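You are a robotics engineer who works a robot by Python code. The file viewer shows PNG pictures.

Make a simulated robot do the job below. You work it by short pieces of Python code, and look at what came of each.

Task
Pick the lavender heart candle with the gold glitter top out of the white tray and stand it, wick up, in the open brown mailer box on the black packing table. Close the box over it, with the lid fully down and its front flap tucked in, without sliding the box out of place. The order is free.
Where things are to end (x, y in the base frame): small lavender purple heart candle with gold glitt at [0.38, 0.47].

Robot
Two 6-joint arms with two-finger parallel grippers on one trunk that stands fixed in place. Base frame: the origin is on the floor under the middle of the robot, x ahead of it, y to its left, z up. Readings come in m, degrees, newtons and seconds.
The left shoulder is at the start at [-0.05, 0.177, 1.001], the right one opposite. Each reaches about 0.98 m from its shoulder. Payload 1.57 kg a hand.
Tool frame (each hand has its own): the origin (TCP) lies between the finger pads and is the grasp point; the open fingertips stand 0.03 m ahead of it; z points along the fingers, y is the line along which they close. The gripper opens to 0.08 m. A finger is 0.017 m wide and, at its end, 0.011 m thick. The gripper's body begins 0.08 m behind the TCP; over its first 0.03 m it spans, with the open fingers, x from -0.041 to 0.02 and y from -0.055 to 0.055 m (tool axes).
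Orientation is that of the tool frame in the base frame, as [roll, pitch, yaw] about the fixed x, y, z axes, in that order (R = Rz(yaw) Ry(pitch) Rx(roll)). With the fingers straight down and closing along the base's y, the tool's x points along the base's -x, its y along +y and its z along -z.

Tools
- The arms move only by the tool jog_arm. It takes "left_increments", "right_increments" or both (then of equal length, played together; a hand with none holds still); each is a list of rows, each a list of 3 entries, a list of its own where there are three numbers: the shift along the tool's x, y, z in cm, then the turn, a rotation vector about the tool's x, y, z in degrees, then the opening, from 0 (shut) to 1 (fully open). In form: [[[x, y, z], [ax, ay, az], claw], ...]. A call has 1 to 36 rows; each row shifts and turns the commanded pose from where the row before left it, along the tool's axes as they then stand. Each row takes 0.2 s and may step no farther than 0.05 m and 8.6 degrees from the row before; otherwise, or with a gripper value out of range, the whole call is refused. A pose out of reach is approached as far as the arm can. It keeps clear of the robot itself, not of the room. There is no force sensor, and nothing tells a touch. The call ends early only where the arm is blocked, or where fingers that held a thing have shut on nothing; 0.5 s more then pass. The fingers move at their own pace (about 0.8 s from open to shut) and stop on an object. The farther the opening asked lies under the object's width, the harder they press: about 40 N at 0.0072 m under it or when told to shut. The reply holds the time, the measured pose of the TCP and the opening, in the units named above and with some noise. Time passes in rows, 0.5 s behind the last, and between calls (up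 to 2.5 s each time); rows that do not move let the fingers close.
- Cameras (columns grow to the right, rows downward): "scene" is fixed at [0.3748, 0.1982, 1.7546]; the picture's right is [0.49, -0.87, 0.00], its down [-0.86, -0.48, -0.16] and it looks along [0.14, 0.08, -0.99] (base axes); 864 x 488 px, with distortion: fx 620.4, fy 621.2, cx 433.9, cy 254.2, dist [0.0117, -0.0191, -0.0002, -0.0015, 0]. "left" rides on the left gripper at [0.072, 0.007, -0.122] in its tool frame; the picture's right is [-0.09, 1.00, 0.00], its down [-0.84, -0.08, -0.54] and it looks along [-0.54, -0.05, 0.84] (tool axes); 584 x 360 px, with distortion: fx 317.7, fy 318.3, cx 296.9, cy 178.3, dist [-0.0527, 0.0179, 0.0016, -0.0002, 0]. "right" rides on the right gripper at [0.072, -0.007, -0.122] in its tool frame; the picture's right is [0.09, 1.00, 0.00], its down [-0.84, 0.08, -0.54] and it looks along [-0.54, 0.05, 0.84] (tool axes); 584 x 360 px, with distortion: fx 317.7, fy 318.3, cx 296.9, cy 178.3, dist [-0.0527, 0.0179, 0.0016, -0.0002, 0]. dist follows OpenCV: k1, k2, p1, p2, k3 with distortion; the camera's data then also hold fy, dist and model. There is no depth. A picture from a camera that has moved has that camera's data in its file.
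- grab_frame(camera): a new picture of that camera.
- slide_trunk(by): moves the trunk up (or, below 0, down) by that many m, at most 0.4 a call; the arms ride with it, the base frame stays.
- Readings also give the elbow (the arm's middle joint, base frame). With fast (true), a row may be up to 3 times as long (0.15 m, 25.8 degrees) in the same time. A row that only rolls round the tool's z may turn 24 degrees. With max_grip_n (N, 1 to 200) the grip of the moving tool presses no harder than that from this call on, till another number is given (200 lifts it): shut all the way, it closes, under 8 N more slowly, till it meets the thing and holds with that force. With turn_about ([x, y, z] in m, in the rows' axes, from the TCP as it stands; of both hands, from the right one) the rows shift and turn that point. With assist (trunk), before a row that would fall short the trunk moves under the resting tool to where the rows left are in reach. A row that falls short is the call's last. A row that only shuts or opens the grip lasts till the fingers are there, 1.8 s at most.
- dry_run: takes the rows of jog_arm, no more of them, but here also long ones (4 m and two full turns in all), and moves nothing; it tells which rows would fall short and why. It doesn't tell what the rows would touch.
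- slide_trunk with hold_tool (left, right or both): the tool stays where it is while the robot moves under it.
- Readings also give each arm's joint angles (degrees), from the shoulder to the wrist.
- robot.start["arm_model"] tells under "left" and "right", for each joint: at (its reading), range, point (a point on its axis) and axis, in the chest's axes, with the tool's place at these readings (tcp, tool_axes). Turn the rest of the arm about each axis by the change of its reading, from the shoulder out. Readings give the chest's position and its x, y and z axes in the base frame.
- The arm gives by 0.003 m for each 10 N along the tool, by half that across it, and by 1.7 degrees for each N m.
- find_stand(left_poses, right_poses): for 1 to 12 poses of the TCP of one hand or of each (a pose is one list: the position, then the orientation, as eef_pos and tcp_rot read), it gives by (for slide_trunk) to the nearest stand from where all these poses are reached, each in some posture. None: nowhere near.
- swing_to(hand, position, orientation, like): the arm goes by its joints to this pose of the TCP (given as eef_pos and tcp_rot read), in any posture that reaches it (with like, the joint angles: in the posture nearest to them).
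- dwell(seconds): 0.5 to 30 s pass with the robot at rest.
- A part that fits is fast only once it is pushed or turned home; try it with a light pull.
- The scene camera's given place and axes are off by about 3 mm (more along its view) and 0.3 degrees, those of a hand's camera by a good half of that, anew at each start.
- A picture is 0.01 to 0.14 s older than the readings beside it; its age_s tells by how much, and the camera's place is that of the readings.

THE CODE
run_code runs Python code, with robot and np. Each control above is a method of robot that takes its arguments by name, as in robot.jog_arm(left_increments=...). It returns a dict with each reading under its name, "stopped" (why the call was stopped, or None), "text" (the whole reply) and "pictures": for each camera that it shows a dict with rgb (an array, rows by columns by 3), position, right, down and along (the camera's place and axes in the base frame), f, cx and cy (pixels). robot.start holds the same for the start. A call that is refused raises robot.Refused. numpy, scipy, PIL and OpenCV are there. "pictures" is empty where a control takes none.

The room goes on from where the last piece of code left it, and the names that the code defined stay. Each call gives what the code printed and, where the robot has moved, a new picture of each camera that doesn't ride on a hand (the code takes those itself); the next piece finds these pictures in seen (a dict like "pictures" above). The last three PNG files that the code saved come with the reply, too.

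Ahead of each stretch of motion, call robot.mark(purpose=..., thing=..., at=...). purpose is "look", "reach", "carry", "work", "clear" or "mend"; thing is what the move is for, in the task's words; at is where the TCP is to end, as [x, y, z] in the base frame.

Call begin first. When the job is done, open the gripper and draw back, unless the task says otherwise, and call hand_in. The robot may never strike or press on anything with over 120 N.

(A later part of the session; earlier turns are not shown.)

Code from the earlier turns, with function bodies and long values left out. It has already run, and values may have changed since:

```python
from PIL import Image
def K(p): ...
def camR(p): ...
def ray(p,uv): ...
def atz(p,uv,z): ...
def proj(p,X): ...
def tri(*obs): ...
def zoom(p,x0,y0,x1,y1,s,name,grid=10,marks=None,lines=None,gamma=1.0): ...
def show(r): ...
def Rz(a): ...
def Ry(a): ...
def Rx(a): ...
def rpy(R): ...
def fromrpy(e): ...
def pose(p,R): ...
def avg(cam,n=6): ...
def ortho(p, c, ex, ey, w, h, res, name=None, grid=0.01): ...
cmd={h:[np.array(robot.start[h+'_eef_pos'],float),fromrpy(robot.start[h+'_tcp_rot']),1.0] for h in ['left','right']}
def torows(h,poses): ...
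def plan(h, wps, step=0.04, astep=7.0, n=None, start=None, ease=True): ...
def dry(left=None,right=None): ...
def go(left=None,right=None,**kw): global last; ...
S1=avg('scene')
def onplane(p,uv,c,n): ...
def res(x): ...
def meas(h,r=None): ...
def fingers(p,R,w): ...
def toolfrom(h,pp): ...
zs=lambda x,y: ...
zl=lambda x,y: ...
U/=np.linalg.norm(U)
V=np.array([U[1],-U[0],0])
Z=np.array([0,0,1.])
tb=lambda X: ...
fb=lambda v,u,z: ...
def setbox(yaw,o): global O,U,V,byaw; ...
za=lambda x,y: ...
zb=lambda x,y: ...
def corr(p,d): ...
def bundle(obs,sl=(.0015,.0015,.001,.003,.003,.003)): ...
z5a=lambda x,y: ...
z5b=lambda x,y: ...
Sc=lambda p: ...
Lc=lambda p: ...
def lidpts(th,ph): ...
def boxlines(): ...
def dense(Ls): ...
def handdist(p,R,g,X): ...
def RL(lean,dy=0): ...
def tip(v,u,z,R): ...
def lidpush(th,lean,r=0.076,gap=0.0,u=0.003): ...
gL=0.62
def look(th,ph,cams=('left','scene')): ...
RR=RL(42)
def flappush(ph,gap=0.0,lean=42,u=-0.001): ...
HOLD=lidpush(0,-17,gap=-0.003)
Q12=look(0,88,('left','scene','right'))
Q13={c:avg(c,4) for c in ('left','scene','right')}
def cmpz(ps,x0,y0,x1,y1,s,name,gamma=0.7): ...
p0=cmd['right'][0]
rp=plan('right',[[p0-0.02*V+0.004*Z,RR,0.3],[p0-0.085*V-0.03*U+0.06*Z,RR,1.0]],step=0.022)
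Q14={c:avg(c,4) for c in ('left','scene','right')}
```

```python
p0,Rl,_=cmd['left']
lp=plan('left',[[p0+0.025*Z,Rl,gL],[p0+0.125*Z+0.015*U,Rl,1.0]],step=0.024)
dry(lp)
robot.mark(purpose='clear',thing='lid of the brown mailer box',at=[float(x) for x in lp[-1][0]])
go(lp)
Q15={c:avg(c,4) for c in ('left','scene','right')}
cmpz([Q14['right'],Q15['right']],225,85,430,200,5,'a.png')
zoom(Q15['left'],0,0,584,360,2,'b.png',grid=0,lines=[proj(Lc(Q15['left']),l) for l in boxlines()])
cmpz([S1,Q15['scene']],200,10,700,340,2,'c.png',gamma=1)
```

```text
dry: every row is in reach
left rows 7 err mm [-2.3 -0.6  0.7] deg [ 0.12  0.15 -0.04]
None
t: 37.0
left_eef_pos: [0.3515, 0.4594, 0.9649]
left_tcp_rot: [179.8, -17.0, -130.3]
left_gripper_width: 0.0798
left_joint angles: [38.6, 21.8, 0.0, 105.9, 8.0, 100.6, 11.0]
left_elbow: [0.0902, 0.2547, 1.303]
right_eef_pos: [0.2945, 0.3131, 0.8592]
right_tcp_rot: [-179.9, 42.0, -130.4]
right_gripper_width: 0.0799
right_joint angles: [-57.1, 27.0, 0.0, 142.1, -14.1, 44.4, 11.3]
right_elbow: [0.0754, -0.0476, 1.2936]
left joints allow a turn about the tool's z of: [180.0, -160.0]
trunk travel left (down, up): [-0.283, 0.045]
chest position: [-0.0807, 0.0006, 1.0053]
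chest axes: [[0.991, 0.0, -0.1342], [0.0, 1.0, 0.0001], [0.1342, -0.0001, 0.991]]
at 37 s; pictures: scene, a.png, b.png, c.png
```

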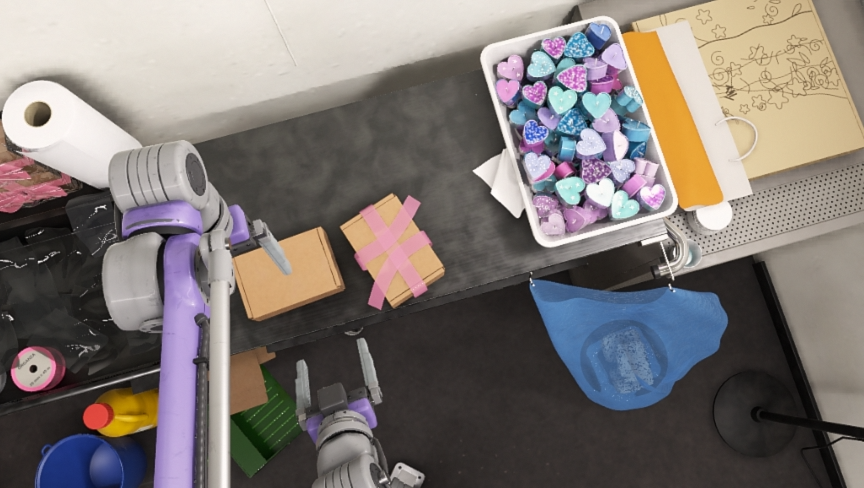

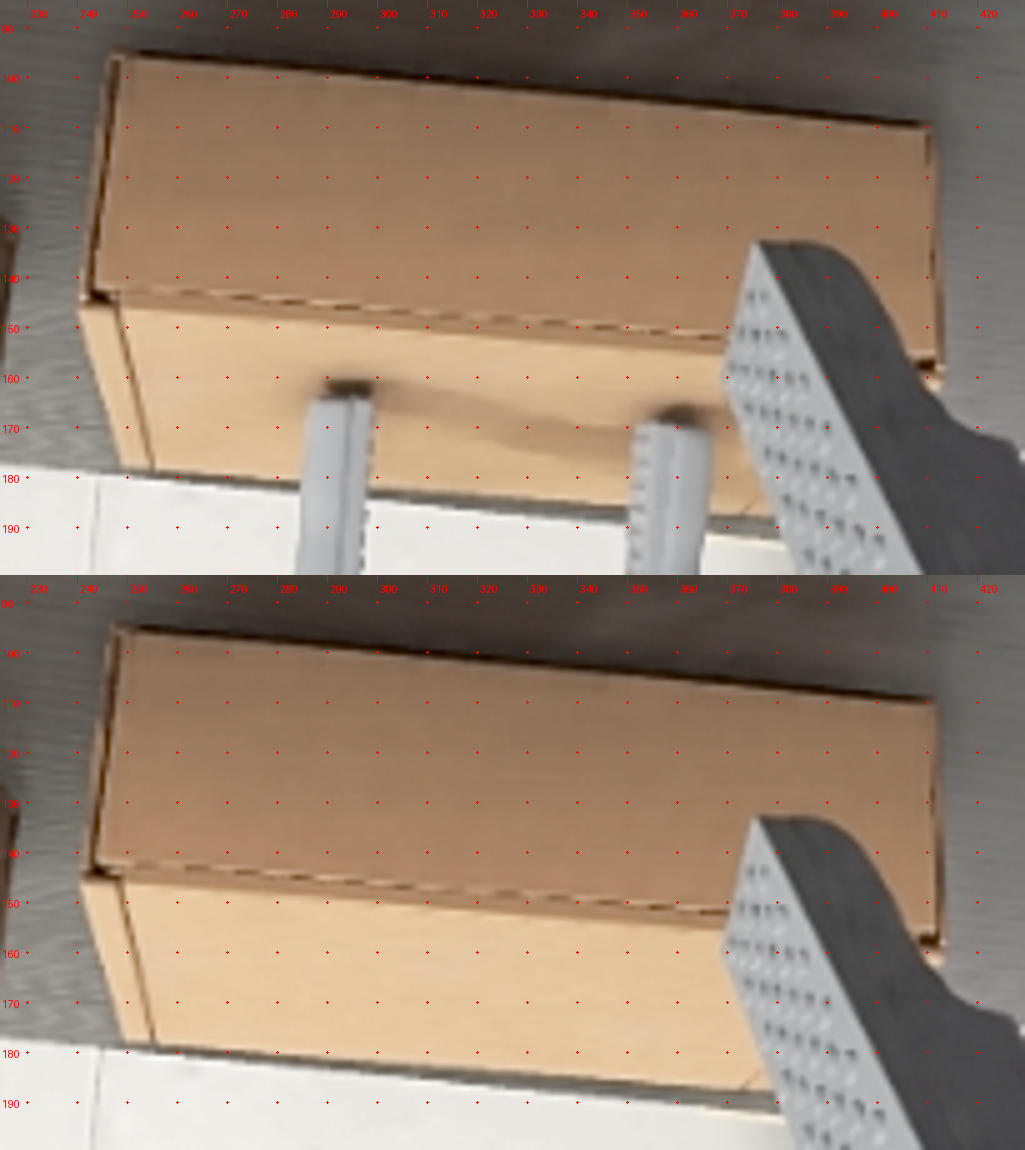

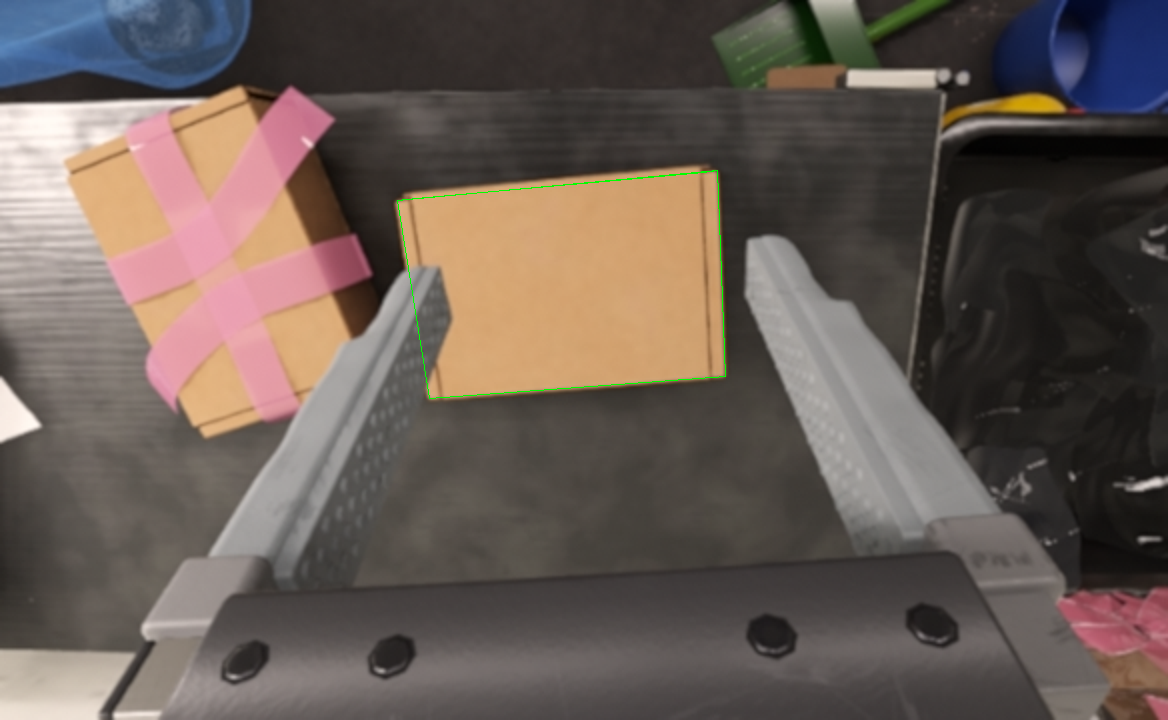

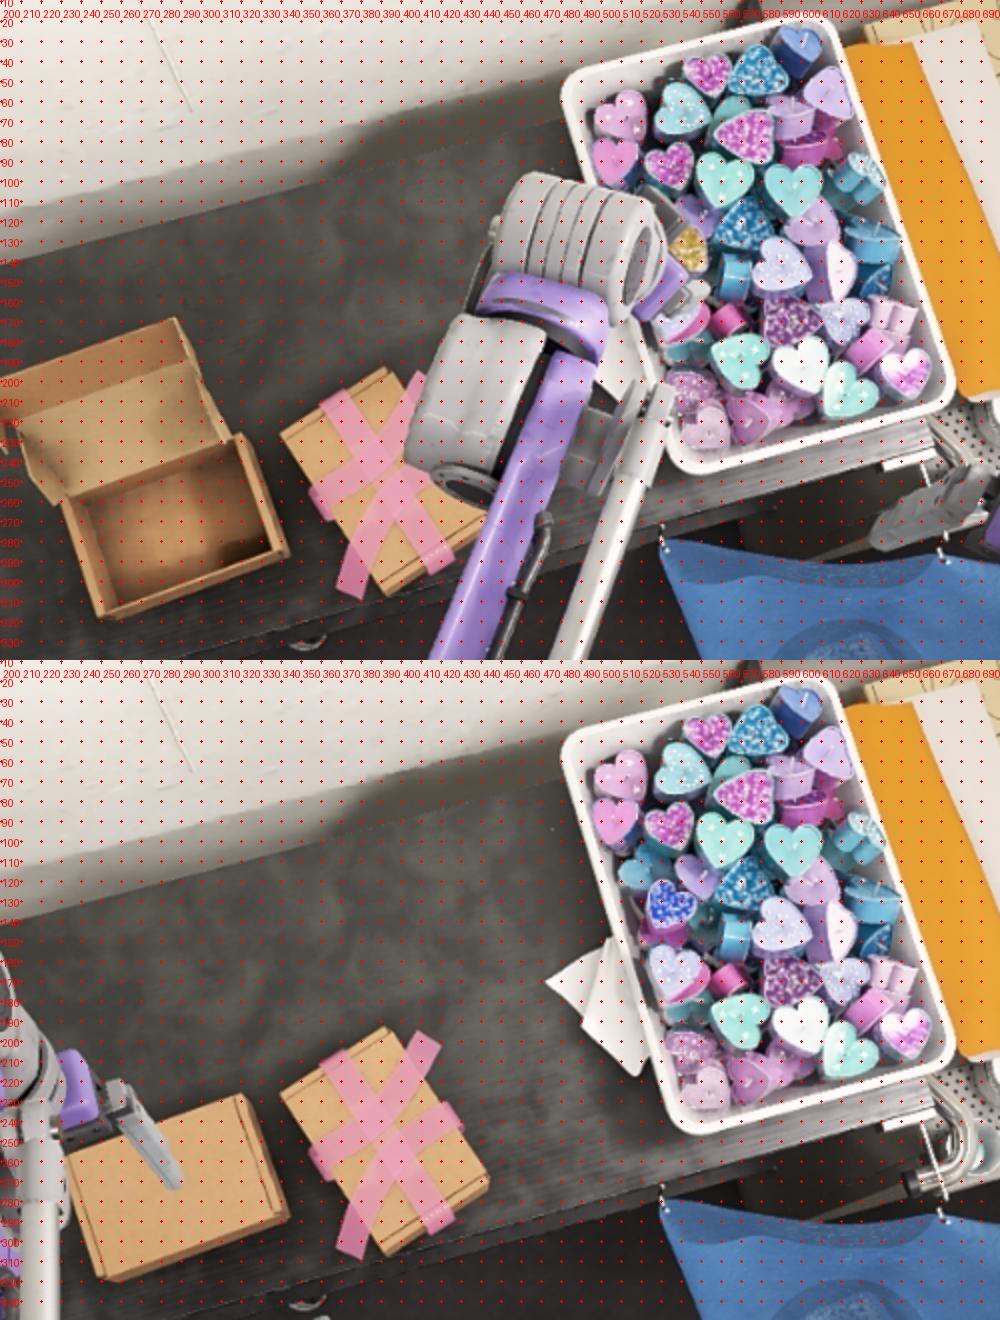

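Request:
hand_in()

```text
Handed in.
```

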